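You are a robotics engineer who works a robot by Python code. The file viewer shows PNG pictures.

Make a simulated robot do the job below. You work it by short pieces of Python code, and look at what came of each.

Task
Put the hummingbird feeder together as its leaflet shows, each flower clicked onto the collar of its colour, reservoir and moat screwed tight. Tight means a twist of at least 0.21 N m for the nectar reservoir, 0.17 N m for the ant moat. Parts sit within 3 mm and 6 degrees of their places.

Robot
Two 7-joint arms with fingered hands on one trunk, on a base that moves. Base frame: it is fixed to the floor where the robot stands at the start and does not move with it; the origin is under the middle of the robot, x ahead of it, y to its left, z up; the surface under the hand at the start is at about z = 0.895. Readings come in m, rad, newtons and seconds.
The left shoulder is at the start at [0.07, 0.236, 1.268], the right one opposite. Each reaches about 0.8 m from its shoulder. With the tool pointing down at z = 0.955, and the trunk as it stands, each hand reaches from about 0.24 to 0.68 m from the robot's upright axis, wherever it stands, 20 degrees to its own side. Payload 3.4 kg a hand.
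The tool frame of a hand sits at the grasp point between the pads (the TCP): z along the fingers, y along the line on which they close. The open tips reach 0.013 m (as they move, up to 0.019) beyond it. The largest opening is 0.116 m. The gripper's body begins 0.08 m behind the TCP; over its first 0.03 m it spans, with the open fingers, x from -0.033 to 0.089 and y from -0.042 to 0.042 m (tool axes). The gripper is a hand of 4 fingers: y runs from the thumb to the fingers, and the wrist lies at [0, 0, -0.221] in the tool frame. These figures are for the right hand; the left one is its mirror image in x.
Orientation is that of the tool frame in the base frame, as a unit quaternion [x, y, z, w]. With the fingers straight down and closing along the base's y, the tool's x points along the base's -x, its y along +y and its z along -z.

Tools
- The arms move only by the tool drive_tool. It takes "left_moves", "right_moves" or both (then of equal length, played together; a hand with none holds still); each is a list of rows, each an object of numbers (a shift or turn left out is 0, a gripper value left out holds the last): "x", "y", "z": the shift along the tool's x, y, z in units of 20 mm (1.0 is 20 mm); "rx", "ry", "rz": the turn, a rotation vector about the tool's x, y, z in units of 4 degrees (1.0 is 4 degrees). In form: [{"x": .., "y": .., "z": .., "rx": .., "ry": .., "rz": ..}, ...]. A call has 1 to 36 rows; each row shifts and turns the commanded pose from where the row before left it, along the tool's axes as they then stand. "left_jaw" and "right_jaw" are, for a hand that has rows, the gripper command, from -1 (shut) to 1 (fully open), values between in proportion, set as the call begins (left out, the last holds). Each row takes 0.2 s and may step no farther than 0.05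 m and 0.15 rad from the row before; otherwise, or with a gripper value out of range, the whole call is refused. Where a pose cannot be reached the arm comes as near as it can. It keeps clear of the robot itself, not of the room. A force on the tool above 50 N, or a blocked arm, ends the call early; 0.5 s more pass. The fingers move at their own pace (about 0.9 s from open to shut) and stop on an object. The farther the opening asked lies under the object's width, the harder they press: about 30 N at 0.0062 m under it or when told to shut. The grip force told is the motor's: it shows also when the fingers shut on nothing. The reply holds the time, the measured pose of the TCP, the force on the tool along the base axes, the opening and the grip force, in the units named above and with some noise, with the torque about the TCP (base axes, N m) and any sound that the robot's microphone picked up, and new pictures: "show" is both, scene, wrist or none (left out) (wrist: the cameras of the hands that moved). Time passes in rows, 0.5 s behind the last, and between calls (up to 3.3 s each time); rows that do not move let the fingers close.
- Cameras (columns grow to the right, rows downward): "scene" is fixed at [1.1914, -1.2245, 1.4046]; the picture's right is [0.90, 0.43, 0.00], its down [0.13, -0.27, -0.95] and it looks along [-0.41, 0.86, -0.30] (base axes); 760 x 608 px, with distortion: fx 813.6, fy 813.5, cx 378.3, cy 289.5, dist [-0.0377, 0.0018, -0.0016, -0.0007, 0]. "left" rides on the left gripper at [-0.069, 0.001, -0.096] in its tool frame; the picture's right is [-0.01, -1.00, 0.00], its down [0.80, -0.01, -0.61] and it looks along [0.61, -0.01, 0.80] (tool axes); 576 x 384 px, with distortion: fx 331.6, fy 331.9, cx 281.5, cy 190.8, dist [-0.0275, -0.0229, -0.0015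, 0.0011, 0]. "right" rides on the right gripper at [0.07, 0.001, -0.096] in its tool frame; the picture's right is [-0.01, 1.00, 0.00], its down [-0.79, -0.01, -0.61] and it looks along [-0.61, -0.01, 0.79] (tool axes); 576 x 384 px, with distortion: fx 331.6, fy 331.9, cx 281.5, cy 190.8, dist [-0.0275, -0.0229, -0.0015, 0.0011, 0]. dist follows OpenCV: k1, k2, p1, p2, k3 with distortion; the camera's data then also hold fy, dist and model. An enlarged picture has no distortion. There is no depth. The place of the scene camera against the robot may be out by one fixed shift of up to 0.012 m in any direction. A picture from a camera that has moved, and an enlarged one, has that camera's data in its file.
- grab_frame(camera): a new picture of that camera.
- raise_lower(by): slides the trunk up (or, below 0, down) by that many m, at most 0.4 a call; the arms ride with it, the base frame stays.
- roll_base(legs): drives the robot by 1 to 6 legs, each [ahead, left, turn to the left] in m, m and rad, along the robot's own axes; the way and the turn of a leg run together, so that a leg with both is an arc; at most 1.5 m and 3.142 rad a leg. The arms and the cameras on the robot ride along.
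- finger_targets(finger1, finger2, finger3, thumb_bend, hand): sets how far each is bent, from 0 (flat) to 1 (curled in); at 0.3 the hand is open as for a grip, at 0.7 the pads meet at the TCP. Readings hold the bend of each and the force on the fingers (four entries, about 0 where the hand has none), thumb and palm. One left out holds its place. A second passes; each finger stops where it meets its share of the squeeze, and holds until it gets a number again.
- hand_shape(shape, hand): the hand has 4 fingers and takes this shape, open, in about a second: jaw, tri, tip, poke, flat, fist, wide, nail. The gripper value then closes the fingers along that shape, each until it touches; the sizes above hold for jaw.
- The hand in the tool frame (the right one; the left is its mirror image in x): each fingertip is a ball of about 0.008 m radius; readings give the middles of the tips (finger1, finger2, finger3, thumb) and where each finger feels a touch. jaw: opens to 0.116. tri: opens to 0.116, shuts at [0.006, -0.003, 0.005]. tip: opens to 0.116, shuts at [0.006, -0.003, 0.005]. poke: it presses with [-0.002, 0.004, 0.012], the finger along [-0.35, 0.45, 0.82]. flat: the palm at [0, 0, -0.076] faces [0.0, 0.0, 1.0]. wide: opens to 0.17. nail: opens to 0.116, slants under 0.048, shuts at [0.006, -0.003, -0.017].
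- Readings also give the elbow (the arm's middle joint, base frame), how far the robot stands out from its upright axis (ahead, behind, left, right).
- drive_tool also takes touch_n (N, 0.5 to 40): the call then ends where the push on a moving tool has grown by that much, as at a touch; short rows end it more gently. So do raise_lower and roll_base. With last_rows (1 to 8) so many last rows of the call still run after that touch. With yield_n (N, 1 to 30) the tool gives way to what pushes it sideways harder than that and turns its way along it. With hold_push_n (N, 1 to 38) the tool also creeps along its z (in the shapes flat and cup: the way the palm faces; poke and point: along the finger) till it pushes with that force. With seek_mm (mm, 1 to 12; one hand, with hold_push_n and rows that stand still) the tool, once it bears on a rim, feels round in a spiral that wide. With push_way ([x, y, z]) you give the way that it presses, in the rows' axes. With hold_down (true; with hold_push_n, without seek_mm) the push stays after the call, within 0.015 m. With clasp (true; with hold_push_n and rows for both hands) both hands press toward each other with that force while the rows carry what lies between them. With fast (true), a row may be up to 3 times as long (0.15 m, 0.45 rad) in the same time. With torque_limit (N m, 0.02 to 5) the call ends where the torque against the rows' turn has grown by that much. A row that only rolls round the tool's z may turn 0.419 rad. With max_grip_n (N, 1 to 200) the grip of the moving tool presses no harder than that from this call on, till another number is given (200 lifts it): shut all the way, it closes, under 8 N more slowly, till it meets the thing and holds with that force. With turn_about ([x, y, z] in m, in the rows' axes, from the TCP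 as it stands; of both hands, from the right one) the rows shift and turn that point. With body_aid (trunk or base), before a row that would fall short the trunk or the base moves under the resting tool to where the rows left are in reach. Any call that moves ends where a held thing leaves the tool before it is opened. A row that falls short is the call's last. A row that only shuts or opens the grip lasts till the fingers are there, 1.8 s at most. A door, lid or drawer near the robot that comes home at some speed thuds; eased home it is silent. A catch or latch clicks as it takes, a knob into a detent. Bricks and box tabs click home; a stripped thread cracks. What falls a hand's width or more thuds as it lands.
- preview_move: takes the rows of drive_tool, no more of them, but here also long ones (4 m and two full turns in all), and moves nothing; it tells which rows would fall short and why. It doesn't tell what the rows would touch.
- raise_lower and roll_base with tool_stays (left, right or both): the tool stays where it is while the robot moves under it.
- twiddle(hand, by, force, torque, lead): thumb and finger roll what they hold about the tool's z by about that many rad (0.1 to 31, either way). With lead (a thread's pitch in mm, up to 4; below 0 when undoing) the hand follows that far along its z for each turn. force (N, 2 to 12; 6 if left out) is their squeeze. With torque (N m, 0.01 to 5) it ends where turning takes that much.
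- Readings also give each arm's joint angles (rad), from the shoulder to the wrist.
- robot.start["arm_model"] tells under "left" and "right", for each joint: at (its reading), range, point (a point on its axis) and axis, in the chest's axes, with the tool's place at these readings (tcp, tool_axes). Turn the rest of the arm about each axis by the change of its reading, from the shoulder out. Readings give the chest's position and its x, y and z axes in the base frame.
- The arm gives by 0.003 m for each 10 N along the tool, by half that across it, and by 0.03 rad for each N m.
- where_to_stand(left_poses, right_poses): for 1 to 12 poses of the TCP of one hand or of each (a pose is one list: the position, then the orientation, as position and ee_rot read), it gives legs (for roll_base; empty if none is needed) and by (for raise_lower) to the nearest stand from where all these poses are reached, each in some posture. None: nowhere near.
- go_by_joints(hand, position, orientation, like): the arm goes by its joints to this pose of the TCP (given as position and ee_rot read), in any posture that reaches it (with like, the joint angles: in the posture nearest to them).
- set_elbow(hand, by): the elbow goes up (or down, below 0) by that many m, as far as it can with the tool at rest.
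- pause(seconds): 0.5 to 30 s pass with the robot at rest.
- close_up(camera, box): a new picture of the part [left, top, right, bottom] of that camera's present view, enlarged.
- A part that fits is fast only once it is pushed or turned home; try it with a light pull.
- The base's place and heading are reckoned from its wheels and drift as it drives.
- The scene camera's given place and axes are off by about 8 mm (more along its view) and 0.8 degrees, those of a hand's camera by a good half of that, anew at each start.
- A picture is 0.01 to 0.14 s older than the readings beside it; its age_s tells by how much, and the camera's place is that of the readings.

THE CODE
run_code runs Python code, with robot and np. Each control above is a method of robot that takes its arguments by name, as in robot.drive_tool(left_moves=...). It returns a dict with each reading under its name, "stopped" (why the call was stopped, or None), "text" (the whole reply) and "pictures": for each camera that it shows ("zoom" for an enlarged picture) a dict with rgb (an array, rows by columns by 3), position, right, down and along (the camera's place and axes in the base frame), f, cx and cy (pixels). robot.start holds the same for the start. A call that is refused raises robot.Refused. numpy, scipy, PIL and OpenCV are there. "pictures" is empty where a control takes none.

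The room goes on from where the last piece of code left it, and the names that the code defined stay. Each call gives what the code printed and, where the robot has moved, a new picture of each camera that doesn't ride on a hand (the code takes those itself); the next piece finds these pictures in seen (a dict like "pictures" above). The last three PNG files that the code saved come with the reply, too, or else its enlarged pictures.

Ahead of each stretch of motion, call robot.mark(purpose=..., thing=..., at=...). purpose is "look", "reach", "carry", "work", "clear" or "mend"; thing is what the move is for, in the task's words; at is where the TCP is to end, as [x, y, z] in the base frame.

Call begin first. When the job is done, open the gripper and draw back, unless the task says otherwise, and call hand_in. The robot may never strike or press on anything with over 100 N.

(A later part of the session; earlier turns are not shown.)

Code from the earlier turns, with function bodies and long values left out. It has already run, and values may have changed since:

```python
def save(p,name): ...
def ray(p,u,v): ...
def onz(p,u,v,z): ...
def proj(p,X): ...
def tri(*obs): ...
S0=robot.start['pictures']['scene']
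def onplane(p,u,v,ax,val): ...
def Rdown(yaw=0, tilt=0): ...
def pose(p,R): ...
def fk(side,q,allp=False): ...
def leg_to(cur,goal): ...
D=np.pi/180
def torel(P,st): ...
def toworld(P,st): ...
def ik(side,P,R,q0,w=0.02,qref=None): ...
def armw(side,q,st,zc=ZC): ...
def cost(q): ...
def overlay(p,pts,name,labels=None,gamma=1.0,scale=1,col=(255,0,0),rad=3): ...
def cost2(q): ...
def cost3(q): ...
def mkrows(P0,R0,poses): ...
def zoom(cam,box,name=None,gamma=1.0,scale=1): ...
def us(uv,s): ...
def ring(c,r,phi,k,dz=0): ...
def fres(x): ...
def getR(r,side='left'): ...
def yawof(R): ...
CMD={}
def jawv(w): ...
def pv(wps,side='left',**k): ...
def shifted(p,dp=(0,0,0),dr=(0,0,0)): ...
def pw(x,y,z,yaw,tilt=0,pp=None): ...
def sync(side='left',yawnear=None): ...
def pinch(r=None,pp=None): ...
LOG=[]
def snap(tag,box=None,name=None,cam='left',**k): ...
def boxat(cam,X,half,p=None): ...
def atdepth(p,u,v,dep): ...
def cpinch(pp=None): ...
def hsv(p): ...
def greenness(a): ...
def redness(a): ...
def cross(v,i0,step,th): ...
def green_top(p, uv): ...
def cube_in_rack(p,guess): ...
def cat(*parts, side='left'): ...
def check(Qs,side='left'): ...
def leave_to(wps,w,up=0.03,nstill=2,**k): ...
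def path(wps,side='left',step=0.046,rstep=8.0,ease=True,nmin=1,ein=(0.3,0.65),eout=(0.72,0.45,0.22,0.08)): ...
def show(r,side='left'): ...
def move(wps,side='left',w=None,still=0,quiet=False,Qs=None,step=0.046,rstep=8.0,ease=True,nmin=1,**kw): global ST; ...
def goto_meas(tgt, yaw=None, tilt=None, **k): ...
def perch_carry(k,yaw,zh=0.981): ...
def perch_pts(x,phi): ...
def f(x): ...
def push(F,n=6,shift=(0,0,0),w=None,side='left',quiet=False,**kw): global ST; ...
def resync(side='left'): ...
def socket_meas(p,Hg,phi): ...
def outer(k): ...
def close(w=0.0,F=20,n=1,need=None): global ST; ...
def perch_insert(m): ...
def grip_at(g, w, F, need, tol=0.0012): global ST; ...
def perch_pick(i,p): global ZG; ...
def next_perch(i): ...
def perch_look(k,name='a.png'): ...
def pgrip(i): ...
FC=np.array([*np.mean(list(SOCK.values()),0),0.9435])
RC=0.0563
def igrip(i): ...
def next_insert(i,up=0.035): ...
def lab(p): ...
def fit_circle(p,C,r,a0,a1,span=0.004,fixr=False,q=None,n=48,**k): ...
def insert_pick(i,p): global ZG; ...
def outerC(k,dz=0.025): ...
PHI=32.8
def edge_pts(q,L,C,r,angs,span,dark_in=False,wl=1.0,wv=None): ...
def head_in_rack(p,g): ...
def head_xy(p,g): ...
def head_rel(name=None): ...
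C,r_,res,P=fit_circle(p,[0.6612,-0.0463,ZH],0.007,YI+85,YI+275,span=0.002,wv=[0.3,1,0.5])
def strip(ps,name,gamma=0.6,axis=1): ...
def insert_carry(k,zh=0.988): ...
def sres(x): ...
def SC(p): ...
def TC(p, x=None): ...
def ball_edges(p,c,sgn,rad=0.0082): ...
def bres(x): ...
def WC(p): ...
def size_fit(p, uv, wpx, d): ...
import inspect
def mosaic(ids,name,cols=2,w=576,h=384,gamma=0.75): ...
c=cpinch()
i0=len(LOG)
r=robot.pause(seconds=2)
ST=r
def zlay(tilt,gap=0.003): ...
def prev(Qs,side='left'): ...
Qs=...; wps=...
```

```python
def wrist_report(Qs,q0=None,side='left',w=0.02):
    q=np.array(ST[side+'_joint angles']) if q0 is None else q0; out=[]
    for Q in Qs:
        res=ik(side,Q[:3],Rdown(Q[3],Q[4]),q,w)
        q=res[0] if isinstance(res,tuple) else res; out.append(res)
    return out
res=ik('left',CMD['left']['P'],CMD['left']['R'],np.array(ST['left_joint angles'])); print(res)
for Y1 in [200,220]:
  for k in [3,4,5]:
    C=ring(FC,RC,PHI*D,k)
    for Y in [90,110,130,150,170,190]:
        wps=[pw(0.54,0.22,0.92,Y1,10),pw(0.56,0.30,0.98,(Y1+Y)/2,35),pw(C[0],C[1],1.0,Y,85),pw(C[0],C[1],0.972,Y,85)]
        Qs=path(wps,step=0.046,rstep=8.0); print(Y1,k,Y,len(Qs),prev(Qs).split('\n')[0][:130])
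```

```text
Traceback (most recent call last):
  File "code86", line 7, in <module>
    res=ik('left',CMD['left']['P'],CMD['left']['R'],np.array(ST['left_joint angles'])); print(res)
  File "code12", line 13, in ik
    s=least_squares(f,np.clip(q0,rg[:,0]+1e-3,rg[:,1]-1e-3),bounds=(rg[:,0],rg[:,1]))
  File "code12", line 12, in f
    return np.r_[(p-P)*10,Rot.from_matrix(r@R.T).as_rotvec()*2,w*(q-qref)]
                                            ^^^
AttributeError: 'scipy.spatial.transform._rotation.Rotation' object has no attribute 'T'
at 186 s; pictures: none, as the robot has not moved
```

```python
res=ik('left',CMD['left']['P'],CMD['left']['R'].as_matrix(),np.array(ST['left_joint angles'])); print(res)
for Y1 in [210]:
  for k in [3,4,5]:
    C=ring(FC,RC,PHI*D,k)
    for Y in [70,90,110,130,150,170,190]:
        wps=[pw(0.54,0.22,0.92,Y1,10),pw(0.56,0.30,0.98,(Y1+Y)/2,35),pw(C[0],C[1],1.0,Y,85),pw(C[0],C[1],0.972,Y,85)]
        Qs=path(wps,step=0.046,rstep=8.0); print(Y1,k,Y,len(Qs),prev(Qs).split('\n')[0][:130])
```

```text
(array([ 2.787 ,  0.1994, -0.8056,  0.1988, -2.2695,  1.2449,  2.7632]), np.float64(4.900432179869348))
210 3 70 29 left hand would fall short: row 27, 28 (row 27: joint 7 at its end (1 is at the shoulder); short by 0.013 m and 0.017 rad; another
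210 3 90 27 every row is in reach
210 3 110 25 every row is in reach
210 3 130 23 left hand would fall short: row 15, 16, 17, 18, 19, 20, 21, 22 (row 15: joint 5 at its end (1 is at the shoulder); short by 0.016 
210 3 150 21 left hand would fall short: row 13, 14, 15, 16, 17, 18, 19 (row 13: joint 5 at its end (1 is at the shoulder); short by 0.006 m an
210 3 170 20 left hand would fall short: row 17, 19 (row 17: joint 3, 5 at its end (1 is at the shoulder); short by 0.015 m and 0.105 rad; anot
210 3 190 18 every row is in reach
210 4 70 29 left hand would fall short: row 28 (row 28: joint 7 at its end (1 is at the shoulder); short by 0.006 m and 0.0 rad; another postu
210 4 90 27 every row is in reach
210 4 110 25 every row is in reach
210 4 130 23 left hand would fall short: row 15, 16, 17, 18, 19, 20, 21, 23 (row 15: joint 5 at its end (1 is at the shoulder); short by 0.018 
210 4 150 21 left hand would fall short: row 13, 14, 15, 16, 17, 18, 19, 21 (row 13: joint 5 at its end (1 is at the shoulder); short by 0.008 
210 4 170 20 left hand would fall short: row 16, 17, 19 (row 16: joint 3, 5 at its end (1 is at the shoulder); short by 0.008 m and 0.07 rad; a
210 4 190 18 every row is in reach
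210 5 70 29 every row is in reach
210 5 90 27 every row is in reach
210 5 110 25 every row is in reach
210 5 130 23 left hand would fall short: row 15, 16, 17, 18, 19, 20, 21, 22 (row 15: joint 5 at its end (1 is at the shoulder); short by 0.024 
210 5 150 21 left hand would fall short: row 14, 15, 16, 17, 18, 19 (row 14: joint 3, 5 at its end (1 is at the shoulder); short by 0.019 m and
210 5 170 20 left hand would fall short: row 17, 18 (row 17: joint 3, 6 at its end (1 is at the shoulder); short by 0.008 m and 0.035 rad; anot
210 5 190 18 every row is in reach
at 186 s; pictures: scene
```

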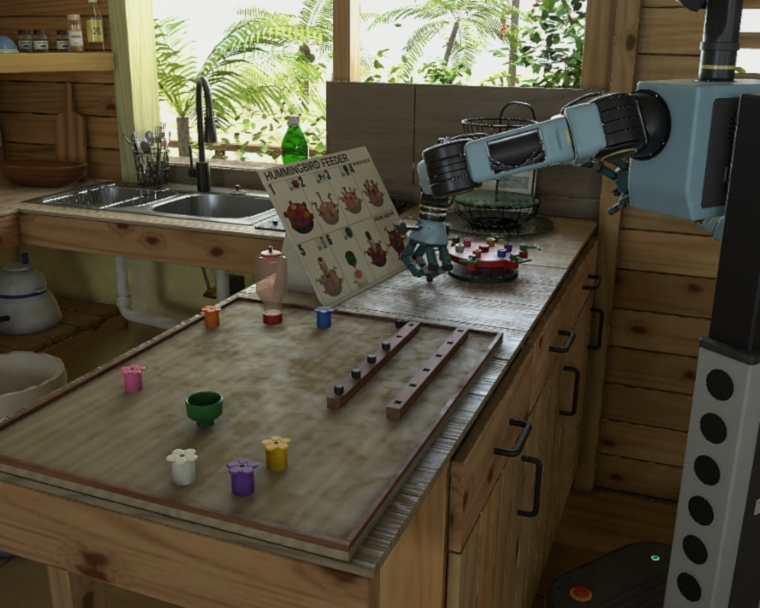

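```python
wps=[pw(0.553,0.325,0.921,228,11),pw(0.565,0.27,0.921,170,16),pw(0.57,0.25,0.919,122,38),pw(0.57,0.25,zlay(68,0.003),108,68)]
Qs=path(wps,step=0.03,rstep=8.0); print(len(Qs)); check(Qs)
robot.mark(purpose='mend',thing='fallen insert',at=[float(v) for v in Qs[-1][:3]])
r=move(None,Qs=Qs,still=2)
print(r['left_fingertips'],r['left_finger forces'])
i1=len(LOG)
p=snap('stem turned',[225,225,325,292])
ps=snap('s',boxat('scene',pinch(),22,SC(S0)),cam='scene')
p=snap('l')
mosaic([i0+1,i1,i1+1,i1+2],'a.png')
```

```text
24
t 192.9 stop: None | pinch [0.5725 0.2464 0.9118] F [0.0, -0.1, 0.0] w 0.0 g 0.4 q [-1.002, 1.864, -0.12, 1.709, -2.1, -0.817, -1.312] {'left_mean force': [0.3, -0.14, -0.15]}
   err mm [ 2.4 -3.6 -2. ] deg [ 0.04 -0.3   0.05] rows 26 elbow [0.7377, 0.0007, 1.2808]
[[-0.0191, 0.008, -0.0173], [0.0183, 0.0097, -0.0161], [0.0185, -0.011, -0.0156], [-0.0191, -0.0055, -0.0168]] [0.0, 2.5, 2.5, 0.0, 0.1, 0.0]
at 193 s; pictures: scene, a.png
```

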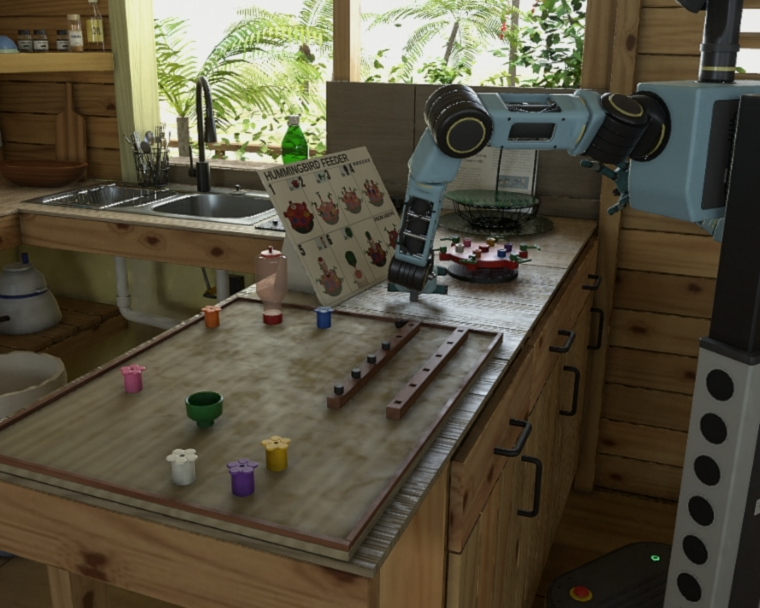

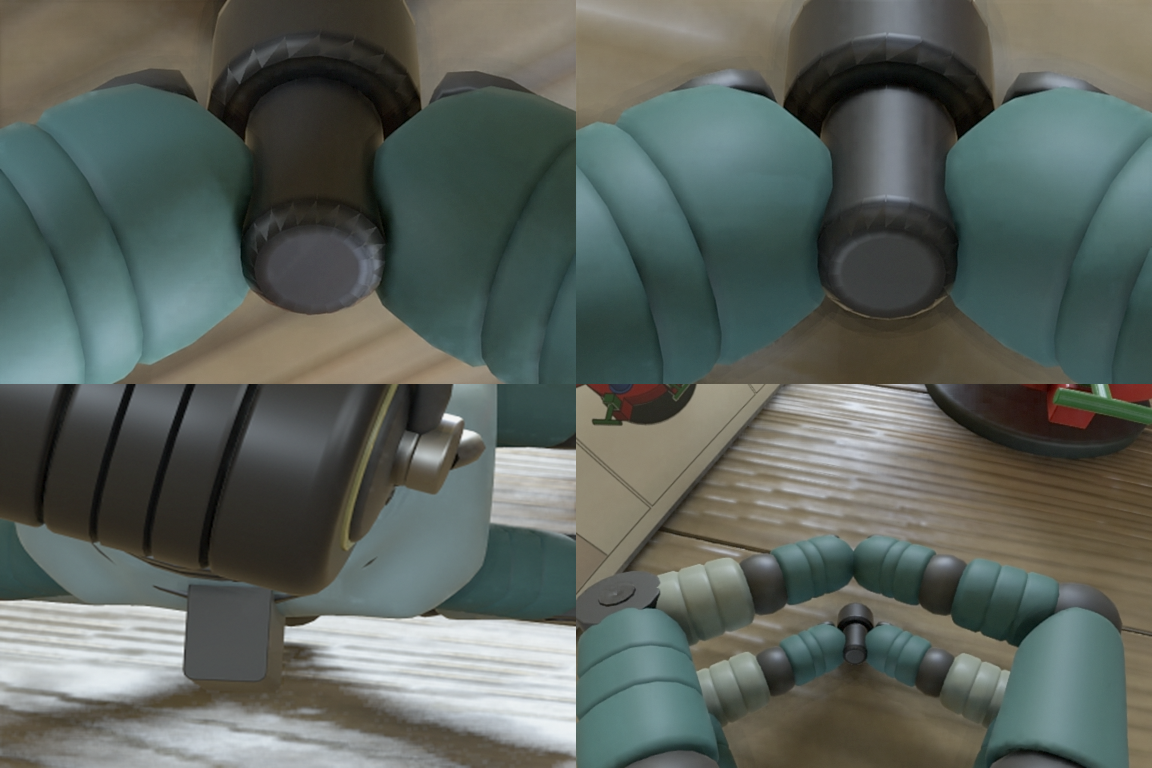

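```python
pr=snap('r',boxat('right',pinch()+np.array([0.02,-0.06,0.02]),60),'a.png',cam='right',gamma=0.75)
ps=snap('s',boxat('scene',pinch()+np.array([0.02,-0.06,0.02]),45,SC(S0)),'b.png',cam='scene',gamma=0.75)
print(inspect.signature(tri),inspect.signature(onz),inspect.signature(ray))
```

```text
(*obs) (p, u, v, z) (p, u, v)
at 193 s; pictures: a.png, b.png
```

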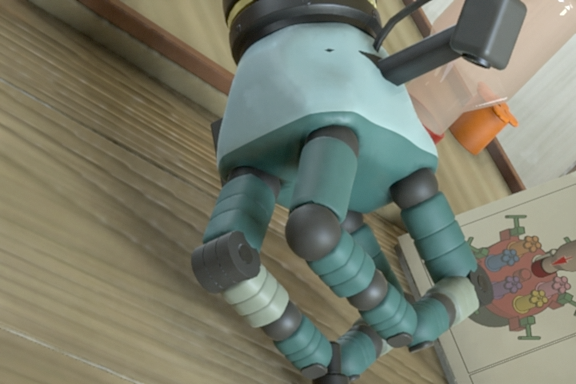

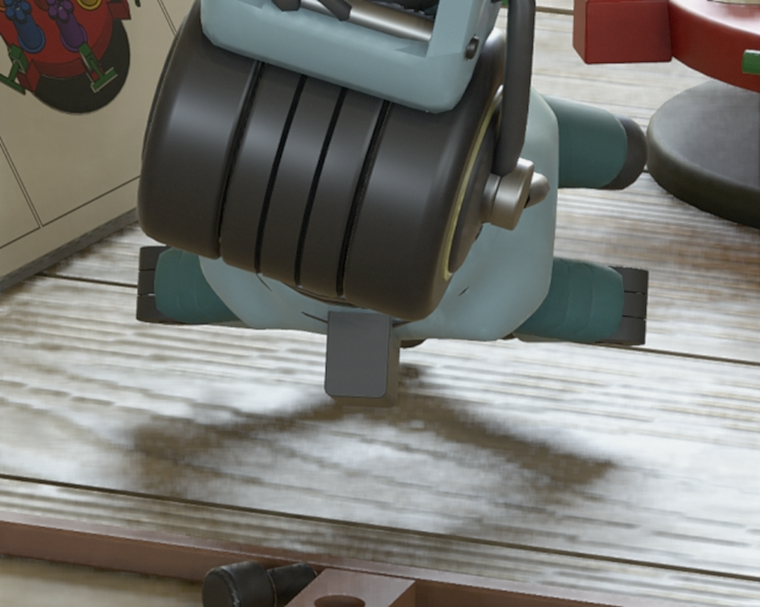

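```python
robot.mark(purpose='mend',thing='fallen insert',at=[0.57,0.253,0.91])
Qs=cat(('still',3),([pw(0.5705,0.251,0.924,108,55),pw(0.5704,0.2529,0.922,108,6)],dict(step=0.02,rstep=8.0))); check(Qs)
r=move(None,Qs=Qs,w=0.026,still=2)
p=snap('lying',[200,170,360,277],'a.png',gamma=0.75,scale=2)
ps=snap('s',boxat('scene',pinch(),22,SC(S0)),'b.png',cam='scene',gamma=0.75)
```

```text
Traceback (most recent call last):
  File "code90", line 2, in <module>
    Qs=cat(('still',3),([pw(0.5705,0.251,0.924,108,55),pw(0.5704,0.2529,0.922,108,6)],dict(step=0.02,rstep=8.0))); check(Qs)
                                                                                                                   ~~~~~^^^^
  File "code37", line 54, in check
    assert t.startswith('every'),t
           ~~~~~~~~~~~~^^^^^^^^^
AssertionError: left hand would fall short: row 12, 13 (row 12: joint 2, 5 at its end (1 is at the shoulder); short by 0.004 m and 0.105 rad; another posture of the arm reaches the last pose; with body_aid the robot looks for a place from which the rows are in reach)
at 193 s; pictures: scene
```

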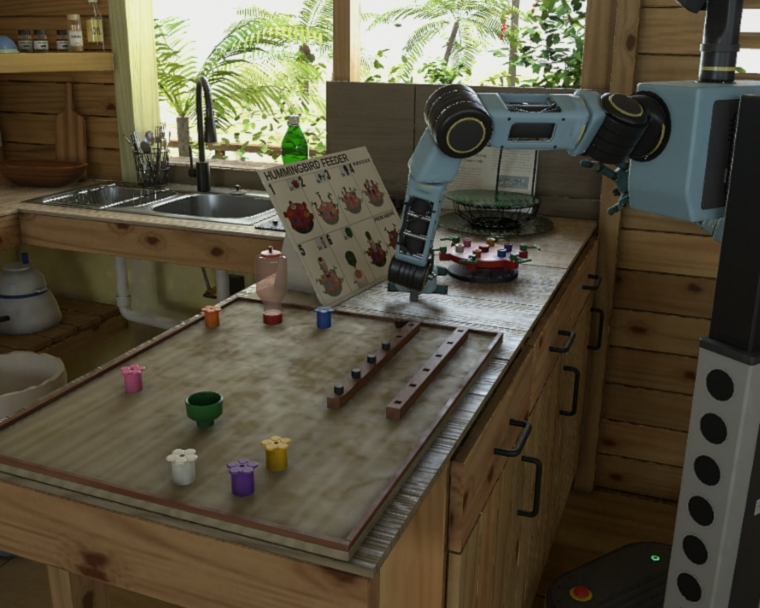

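```python
H=np.array([0.5704,0.2529])
for Ym,Ye,Te in [(108,108,20),(108,108,14),(108,108,10),(90,108,6),(75,108,6),(130,108,6),(150,108,6),(170,108,6),(90,90,6),(130,130,6)]:
    Qs=path([pw(0.5705,0.251,0.924,108+(Ym-108)*0.3,58),pw(*H,0.924,Ym,32),pw(*H,0.922,Ye,Te)],step=0.02,rstep=8.0)
    print(Ym,Ye,Te,len(Qs),prev(Qs).split('\n')[0][:170])
print(prev(Qs))
```

```text
108 108 20 10 every row is in reach
108 108 14 11 every row is in reach
108 108 10 11 left hand would fall short: row 9 (row 9: joint 2, 5 at its end (1 is at the shoulder); short by 0.001 m and 0.052 rad; another posture of the arm reaches the last pose; 
90 108 6 13 left hand would fall short: row 9, 10, 11 (row 9: joint 2, 5 at its end (1 is at the shoulder); short by 0.002 m and 0.087 rad; another posture of the arm reaches the las
75 108 6 16 left hand would fall short: row 11, 12, 13 (row 11: joint 2, 5 at its end (1 is at the shoulder); short by 0.003 m and 0.14 rad; another posture of the arm reaches the la
130 108 6 14 every row is in reach
150 108 6 18 left hand would fall short: row 11, 12, 13, 14, 15 (row 11: joint 2 at its end (1 is at the shoulder); short by 0.001 m and 0.052 rad; another posture of the arm reaches 
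170 108 6 22 every row is in reach
90 90 6 12 left hand would fall short: row 9, 10 (row 9: joint 2, 5 at its end (1 is at the shoulder); short by 0.002 m and 0.105 rad; another posture of the arm reaches the last po
130 130 6 13 every row is in reach
every row is in reach
left fingertips at the last pose, as now bent (base frame): [[0.541, 0.274, 0.924], [0.564, 0.244, 0.919], [0.58, 0.257, 0.919], [0.552, 0.283, 0.924]]
at 193 s; pictures: scene
```

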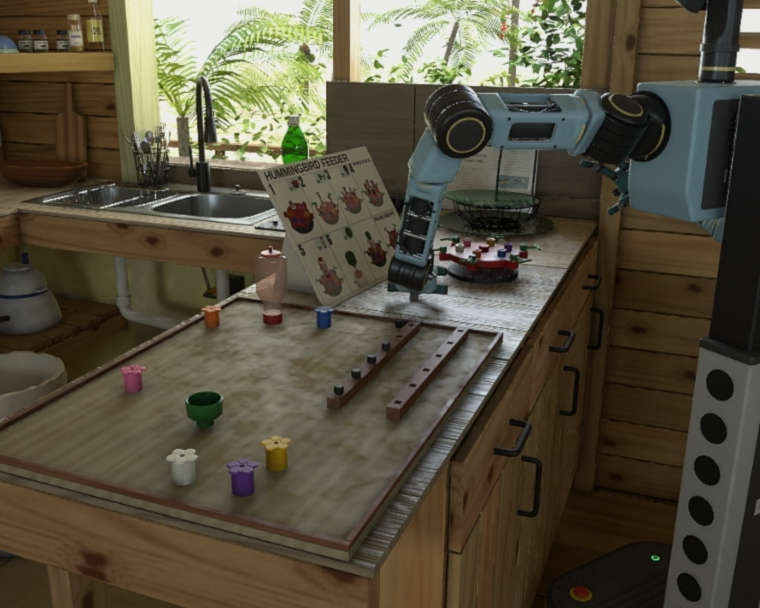

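```python
robot.mark(purpose='mend',thing='fallen insert',at=[0.57,0.253,0.91])
Qs=cat(('still',3),([pw(0.5705,0.251,0.926,114.6,58),pw(*H,0.926,130,32),pw(*H,0.922,108,6)],dict(step=0.02,rstep=8.0))); check(Qs)
r=move(None,Qs=Qs,w=0.026,still=2)
p=snap('lying',[200,170,360,277],'a.png',gamma=0.75,scale=2)
ps=snap('s',boxat('scene',pinch(),22,SC(S0)),'b.png',cam='scene',gamma=0.75)
```

```text
t 197.6 stop: None | pinch [0.5707 0.2494 0.9211] F [-0.1, -0.1, -0.2] w 0.025 g 0.0 q [-0.883, 2.386, 0.061, 1.815, -0.991, 0.487, -1.941] {'left_mean force': [-0.03, -0.4, 0.3]}
   err mm [ 0.3 -3.5 -1. ] deg [-0.13 -0.24  0.15] rows 19 elbow [0.7007, 0.1169, 1.3744]
at 198 s; pictures: scene, a.png, b.png
```

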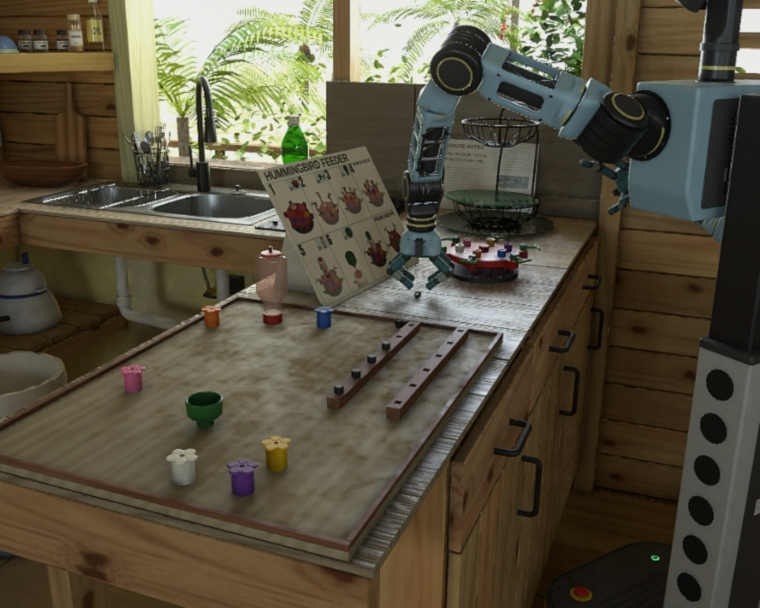

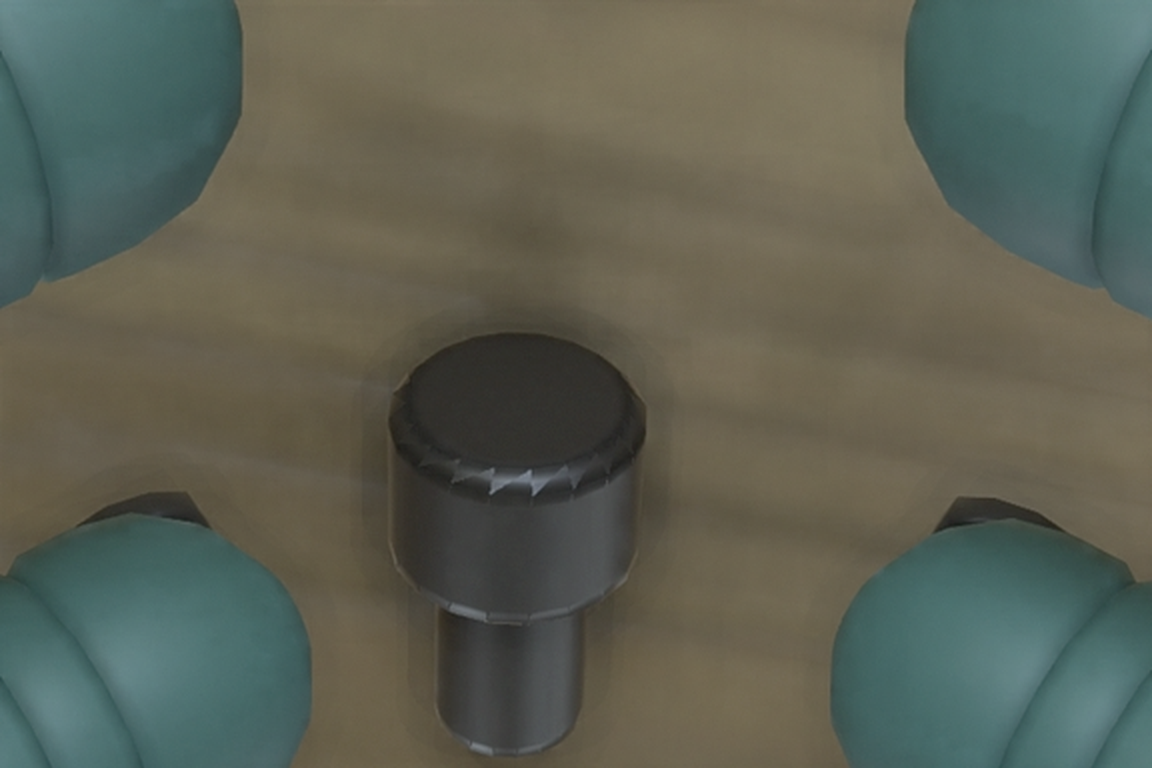

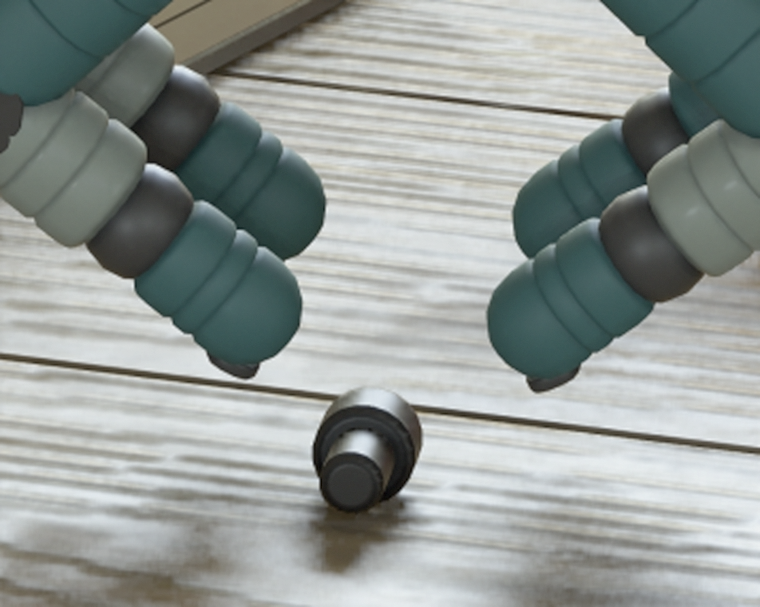

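```python
Lp=LOG[-2]; W=WC(Lp)
for z in [0.9015,0.9025,0.9035]:
    A=onz(W,*us((518,408),2),z); B=onz(W,*us((511,712),2),z); 
    print(z,A,B,np.linalg.norm(A-B),np.arctan2(*(A-B)[[1,0]])/D, 'dia',np.linalg.norm(onz(W,*us((389,420),2),z)-onz(W,*us((646,420),2),z)))
print(pinch(), proj(W,pinch())*2)
```

```text
0.9015 [0.5671 0.2507 0.9015] [0.5739 0.2278 0.9015] 0.023873977772782197 106.66727005385462 dia 0.014544720940215363
0.9025 [0.5669 0.2515 0.9025] [0.5737 0.2288 0.9025] 0.023647079197935624 106.66727005385434 dia 0.014406487735665838
0.9035 [0.5666 0.2522 0.9035] [0.5734 0.2298 0.9035] 0.023420180623089138 106.66727005385452 dia 0.014268254531116306
[0.5707 0.2494 0.9211] [569.2425 690.3075]
at 198 s; pictures: none, as the robot has not moved
```

```python
robot.mark(purpose='mend',thing='fallen insert',at=[0.568,0.247,0.905])
tgt=np.array([0.5683,0.2467,0.9042]); c=cpinch()+tgt-pinch(); c0=cpinch()
Qs=path([pw(c[0],c[1],c0[2]-0.007,107,6),pw(*c,107,6)],step=0.005,ease=False); print(len(Qs))
r=move(None,Qs=Qs,still=2,touch_n=4)
p=snap('lying',[220,210,340,290],'a.png',gamma=0.75)
ps=snap('s',boxat('scene',pinch(),14,SC(S0)),'b.png',cam='scene',gamma=0.75)
```

```text
4
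t 199.1 stop: None | pinch [0.569  0.2474 0.9046] F [0.1, -0.7, 1.5] w 0.0256 g 0.1 q [-0.953, 2.34, 0.117, 1.773, -1.056, 0.501, -1.939] {'left_mean force': [-0.51, -0.02, 0.59]}
   err mm [ 1.1 -2.8 -0.6] deg [-0.15 -0.18  0.01] rows 6 elbow [0.6934, 0.1126, 1.3555]
at 199 s; pictures: scene, a.png, b.png
```

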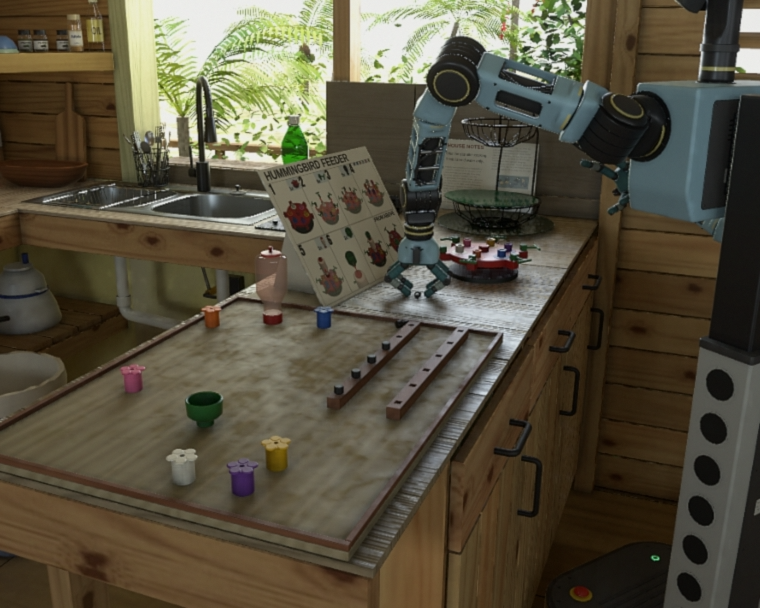

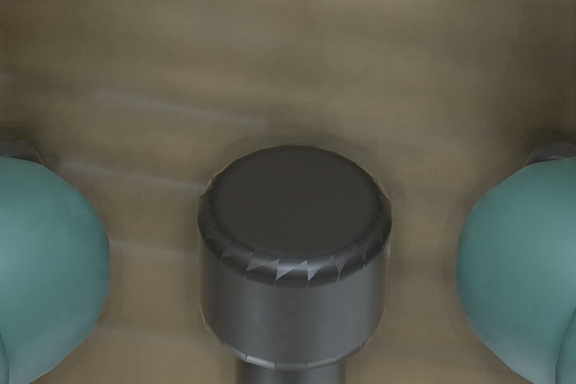

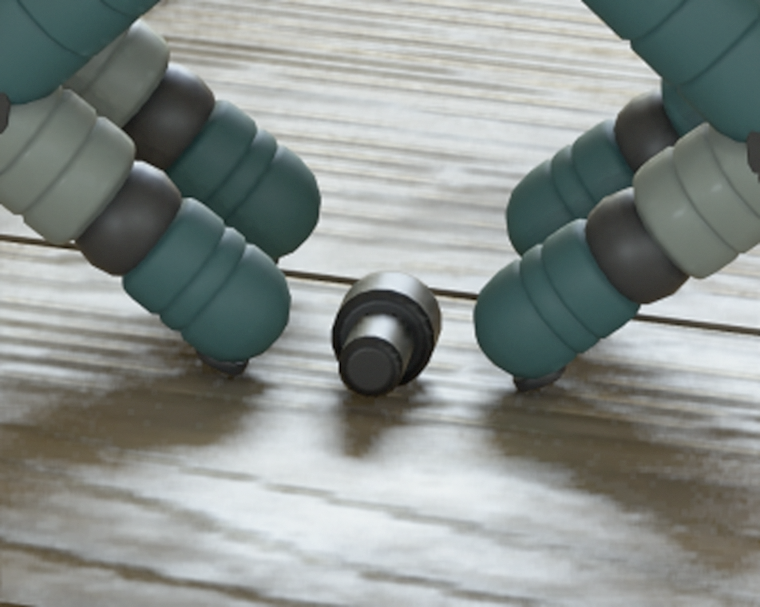

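```python
r=close(0.0,1,n=1,need=0.3)
i1=len(LOG)
p=snap('lying grip',[220,210,340,290])
ps=snap('s',boxat('scene',pinch(),14,SC(S0)),cam='scene')
ff=r['left_finger forces']
if min(ff[1],ff[2])>0.8 and r['left_fingertips'][1][1]-r['left_fingertips'][2][1]<0.030:
    c=cpinch(); r=move([pw(c[0],c[1],c[2]+0.005,107,6)],still=2); print(r['left_fingertips'],r['left_finger forces'])
p=snap('lying lift',[220,210,340,290])
ps=snap('s',boxat('scene',pinch(),14,SC(S0)),cam='scene')
mosaic([i1,i1+1,i1+2,i1+3],'a.png')
```

```text
t 200.7 stop: None | pinch [0.5691 0.2475 0.9043] F [-0.9, -0.1, 0.7] w 0.0037 g 0.9 q [-0.953, 2.34, 0.117, 1.773, -1.056, 0.499, -1.939] {'left_mean force': [-0.21, -0.01, 0.85]}
   tips [[-0.0193, 0.0083, -0.0174], [0.019, 0.0141, -0.0182], [0.0183, -0.0131, -0.0179], [-0.0189, -0.0071, -0.0178]] [0.1, 1.6, 1.0, 0.0, 0.0, 0.1]
t 201.4 stop: None | pinch [0.5687 0.2474 0.9089] F [-0.1, -0.1, 0.1] w 0.0031 g 1.5 q [-0.934, 2.337, 0.11, 1.784, -1.058, 0.508, -1.939] {'left_mean force': [-0.43, -0.39, -0.2]}
   err mm [ 0.9 -2.8 -1.3] deg [-0.04 -0.41 -0.  ] rows 3 elbow [0.6945, 0.107, 1.3541]
[[-0.0187, 0.0093, -0.0177], [0.0185, 0.0145, -0.017], [0.0187, -0.0137, -0.0163], [-0.0189, -0.0071, -0.0178]] [0.0, 0.8, 0.9, 0.0, 0.1, 0.1]
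at 201 s; pictures: scene, a.png
```

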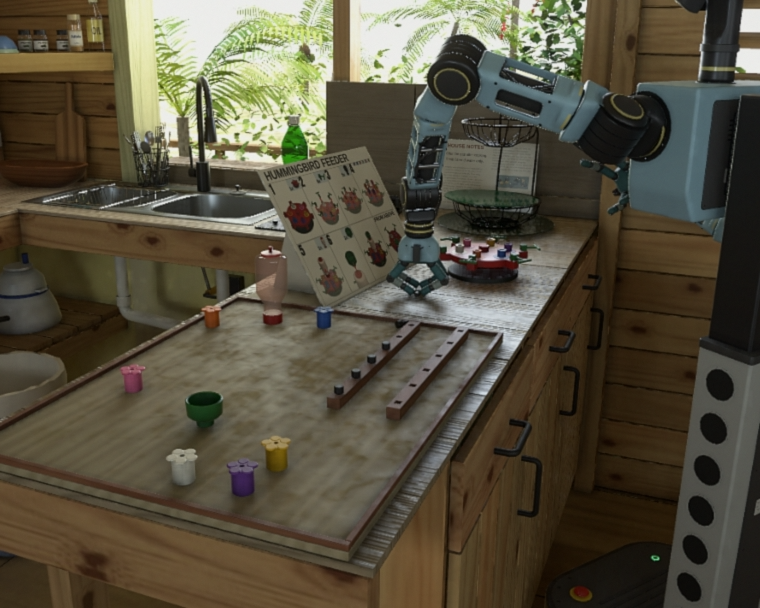

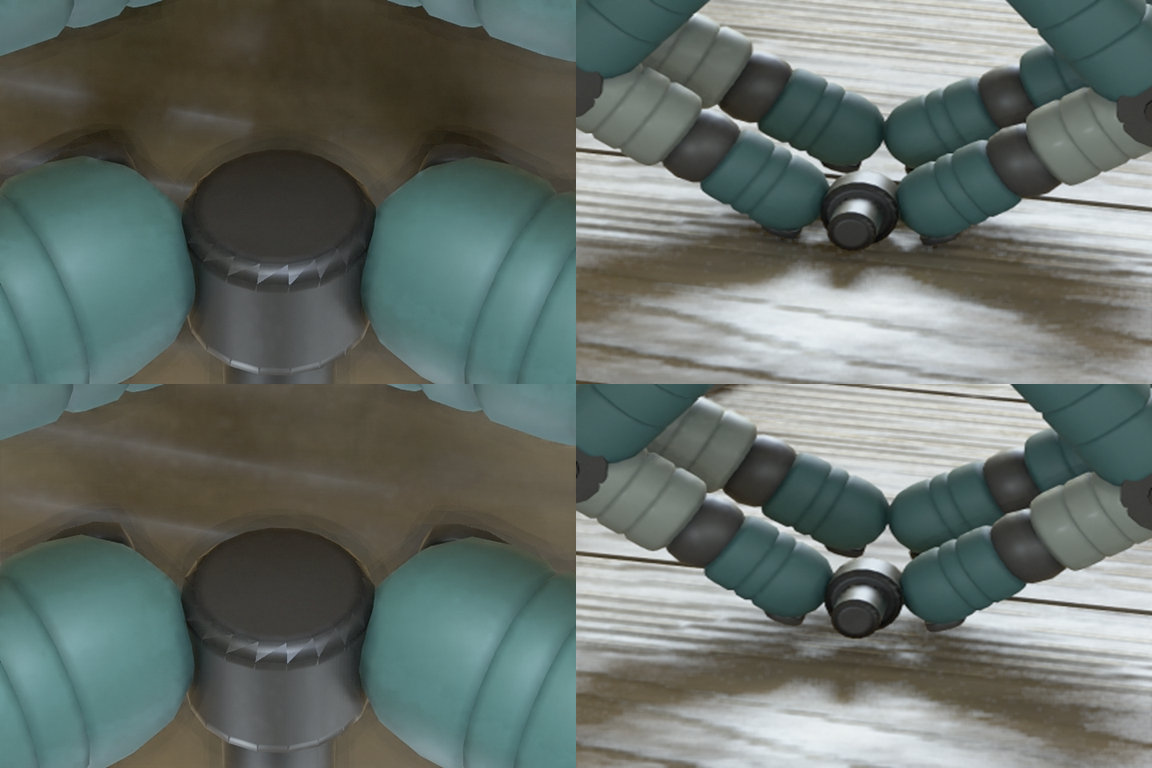

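```python
r=robot.pause(seconds=1.5); ST=r; print(r['left_fingertips'],r['left_finger forces'])
p=snap('lying lift2',[220,210,340,290])
mosaic([i1+2,len(LOG)-1],'a.png')
C4=ring(FC,RC,PHI*D,4); print(C4)
for Ym,Ye in [(107,100),(107,93),(120,100),(95,95),(130,100)]:
    wps=[pw(0.575,0.255,0.918,(107+Ym)/2,25),pw(0.595,0.28,0.945,Ym,62),pw(0.62,0.34,0.992,Ye,86),pw(C4[0],C4[1],0.990,Ye,90)]
    Qs=path(wps,step=0.025,rstep=7.0); print(Ym,Ye,len(Qs),prev(Qs).split('\n')[0][:170])
```

```text
[[-0.0187, 0.0093, -0.0177], [0.0185, 0.0145, -0.017], [0.0187, -0.0137, -0.0163], [-0.0189, -0.0071, -0.0178]] [0.0, 0.7, 1.0, 0.0, 0.0, 0.1]
[0.6334 0.4237 0.9435]
107 100 19 every row is in reach
107 93 20 every row is in reach
120 100 20 every row is in reach
95 95 19 every row is in reach
130 100 22 every row is in reach
at 203 s; pictures: scene, a.png
```

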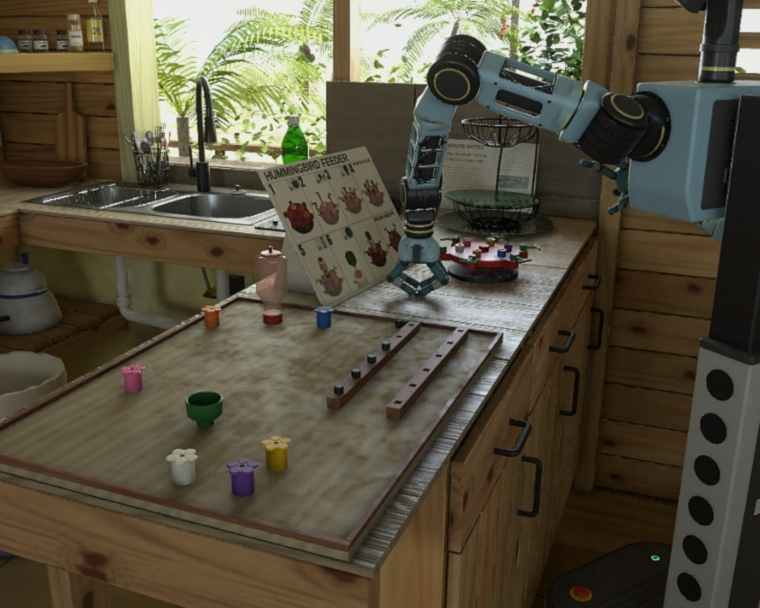

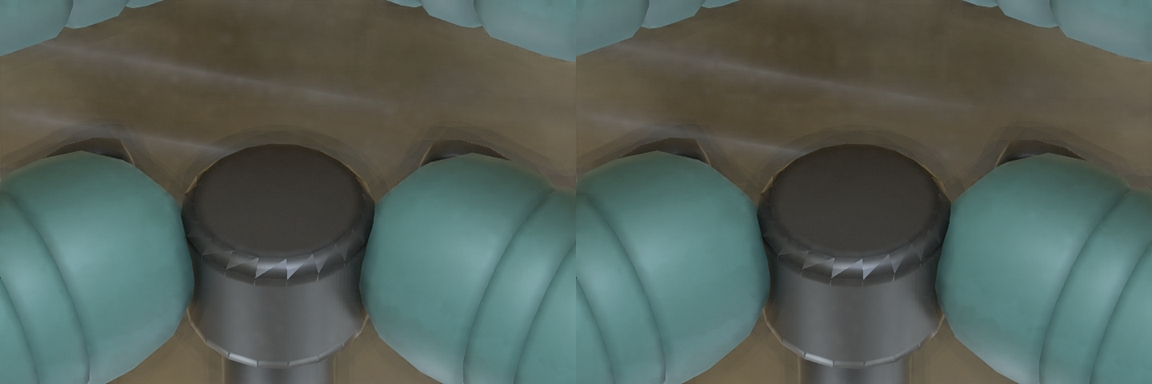

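```python
wps=[pw(0.575,0.255,0.918,107,25),pw(0.595,0.28,0.945,105,62),pw(0.62,0.34,0.990,98,86),pw(C4[0],C4[1],0.988,96,90)]
Qs=path(wps,step=0.025,rstep=7.0); check(Qs)
robot.mark(purpose='carry',thing='insert to orange collar',at=[float(v) for v in Qs[-1][:3]])
r=move(None,Qs=Qs,still=2); print(r['left_fingertips'],r['left_finger forces'])
p=snap('ins over',[200,200,370,313],'a.png',gamma=0.75,scale=2); Lp=p
pr=snap('r',boxat('right',[C4[0],C4[1],0.972],45),'b.png',cam='right',gamma=0.75)
```

```text
t 208.4 stop: None | pinch [0.6344 0.4219 0.9872] F [0.0, 0.2, 0.8] w 0.0034 g 1.7 q [-0.227, 0.161, 0.281, 1.868, -1.414, 1.136, -3.009] {'left_mean force': [0.09, -0.07, 0.12]}
   err mm [ 1.  -1.7 -0.9] deg [-0.16 -0.18 -0.21] rows 21 elbow [0.9455, 0.1215, 1.0019]
[[-0.0187, 0.0093, -0.0177], [0.0185, 0.0145, -0.017], [0.0187, -0.0137, -0.0163], [-0.0189, -0.0071, -0.0178]] [0.0, 0.7, 0.8, 0.0, 0.0, 0.1]
at 208 s; pictures: scene, a.png, b.png
```

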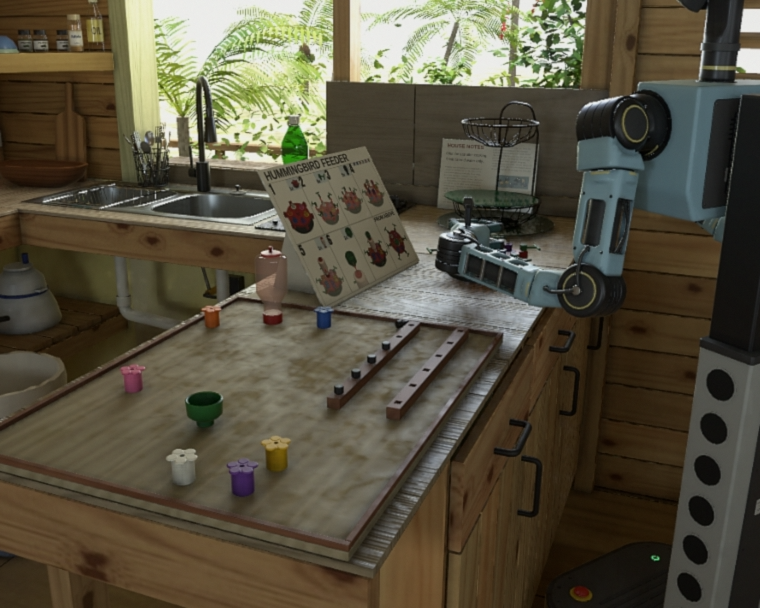

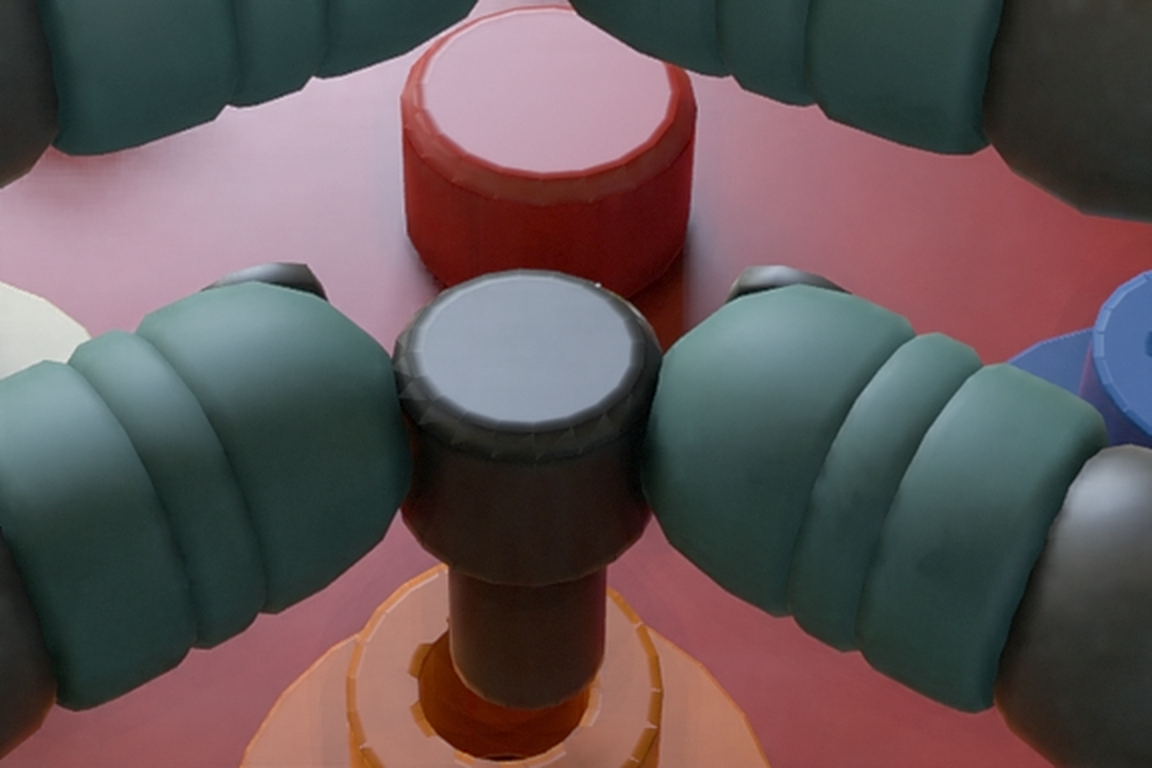

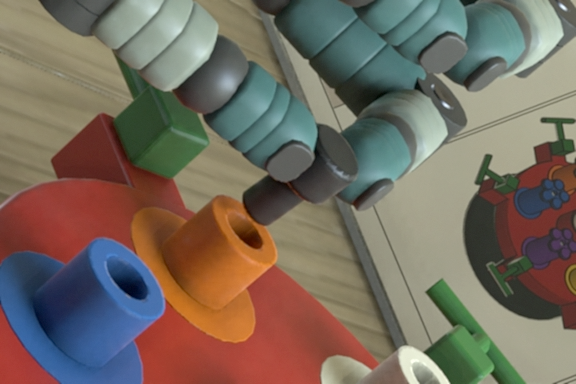

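```python
pr2=snap('r',boxat('right',[C4[0],C4[1],0.965],22),'b.png',cam='right',gamma=0.75,scale=2)
W=WC(Lp)
Hh=onz(W,*us((504.5,690),2),0.960); print('hole',Hh,'collar dia',np.linalg.norm(onz(W,*us((347,690),2),0.960)-onz(W,*us((662,690),2),0.960)))
for z in [0.965,0.967,0.969]: print(z,onz(W,*us((527,650),2),z))
print(onz(W,*us((529,362),2),0.9872+0.004))
```

```text
hole [0.6323 0.4249 0.96  ] collar dia 0.019454493566999128
0.965 [0.6337 0.4246 0.965 ]
0.967 [0.6339 0.4232 0.967 ]
0.969 [0.634  0.4219 0.969 ]
[0.6338 0.4244 0.9912]
at 208 s; pictures: b.png
```

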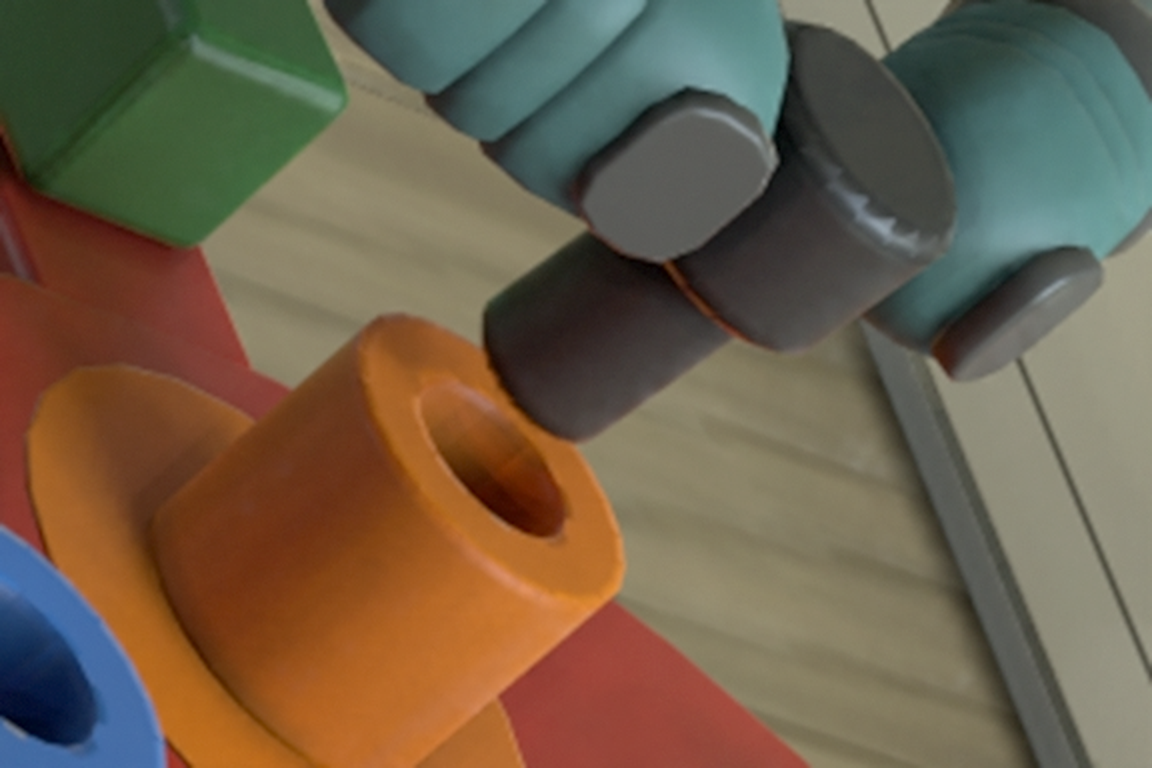

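```python
def rel2(pa,ha,ta,pb,hb,tb,Hh):
    # offset of tip from hole: shift each camera so that its ray to the hole passes through Hh
    A=np.zeros((3,3)); b=np.zeros(3)
    for p,h,t in [(pa,ha,ta),(pb,hb,tb)]:
        dh=np.asarray(ray(p,*h)); dh=dh[1] if dh.ndim==2 else dh
        dt=np.asarray(ray(p,*t)); dt=dt[1] if dt.ndim==2 else dt
        dh/=np.linalg.norm(dh); dt/=np.linalg.norm(dt)
        o=Hh-dh*np.dot(Hh-np.array(p['position']),dh)
        M=np.eye(3)-np.outer(dt,dt); A+=M; b+=M@o
    return np.linalg.solve(A,b)-Hh
print(ray(W,100,100))
d=rel2(W,us((504.5,690),2),us((527,650),2),pr2,us((492,458),2),us((537,371),2),Hh); print(d*1000)
```

```text
(array([0.6422, 0.3461, 1.0817]), array([-0.2195,  0.6802, -0.6994]))
[ 1.5815 -0.8619  5.5206]
at 208 s; pictures: none, as the robot has not moved
```

```python
c0=cpinch(); c=c0+np.array([-0.0016,0.0007,0])
Qs=path([pw(c[0],c[1],c0[2]-0.002,96,90),pw(c[0],c[1],c0[2]-0.014,96,90)],step=0.0028,ease=False); check(Qs); print(len(Qs))
robot.mark(purpose='carry',thing='insert into orange collar',at=[float(v) for v in Qs[-1][:3]])
r=move(None,Qs=Qs,still=1,touch_n=5); print(r['left_fingertips'],r['left_finger forces'])
p=snap('ins in',[200,200,370,313],'a.png',gamma=0.75)
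pr2=snap('r',boxat('right',[C4[0],C4[1],0.965],22),'b.png',cam='right',gamma=0.75)
```

```text
6
t 210.1 stop: None | pinch [0.6365 0.4227 0.9744] F [0.0, 0.0, 0.3] w 0.0034 g 0.8 q [-0.18, 0.01, 0.372, 1.833, -1.529, 1.274, -3.016] {}
   err mm [ 4.4 -1.7  0.3] deg [-0.05 -1.26 -0.38] rows 7 elbow [0.9555, 0.1594, 0.9952]
[[-0.0187, 0.0093, -0.0177], [0.0185, 0.0145, -0.017], [0.0187, -0.0137, -0.0163], [-0.0189, -0.0071, -0.0178]] [0.0, 1.4, 0.5, 0.0, 0.0, 0.0]
at 210 s; pictures: scene, a.png, b.png
```

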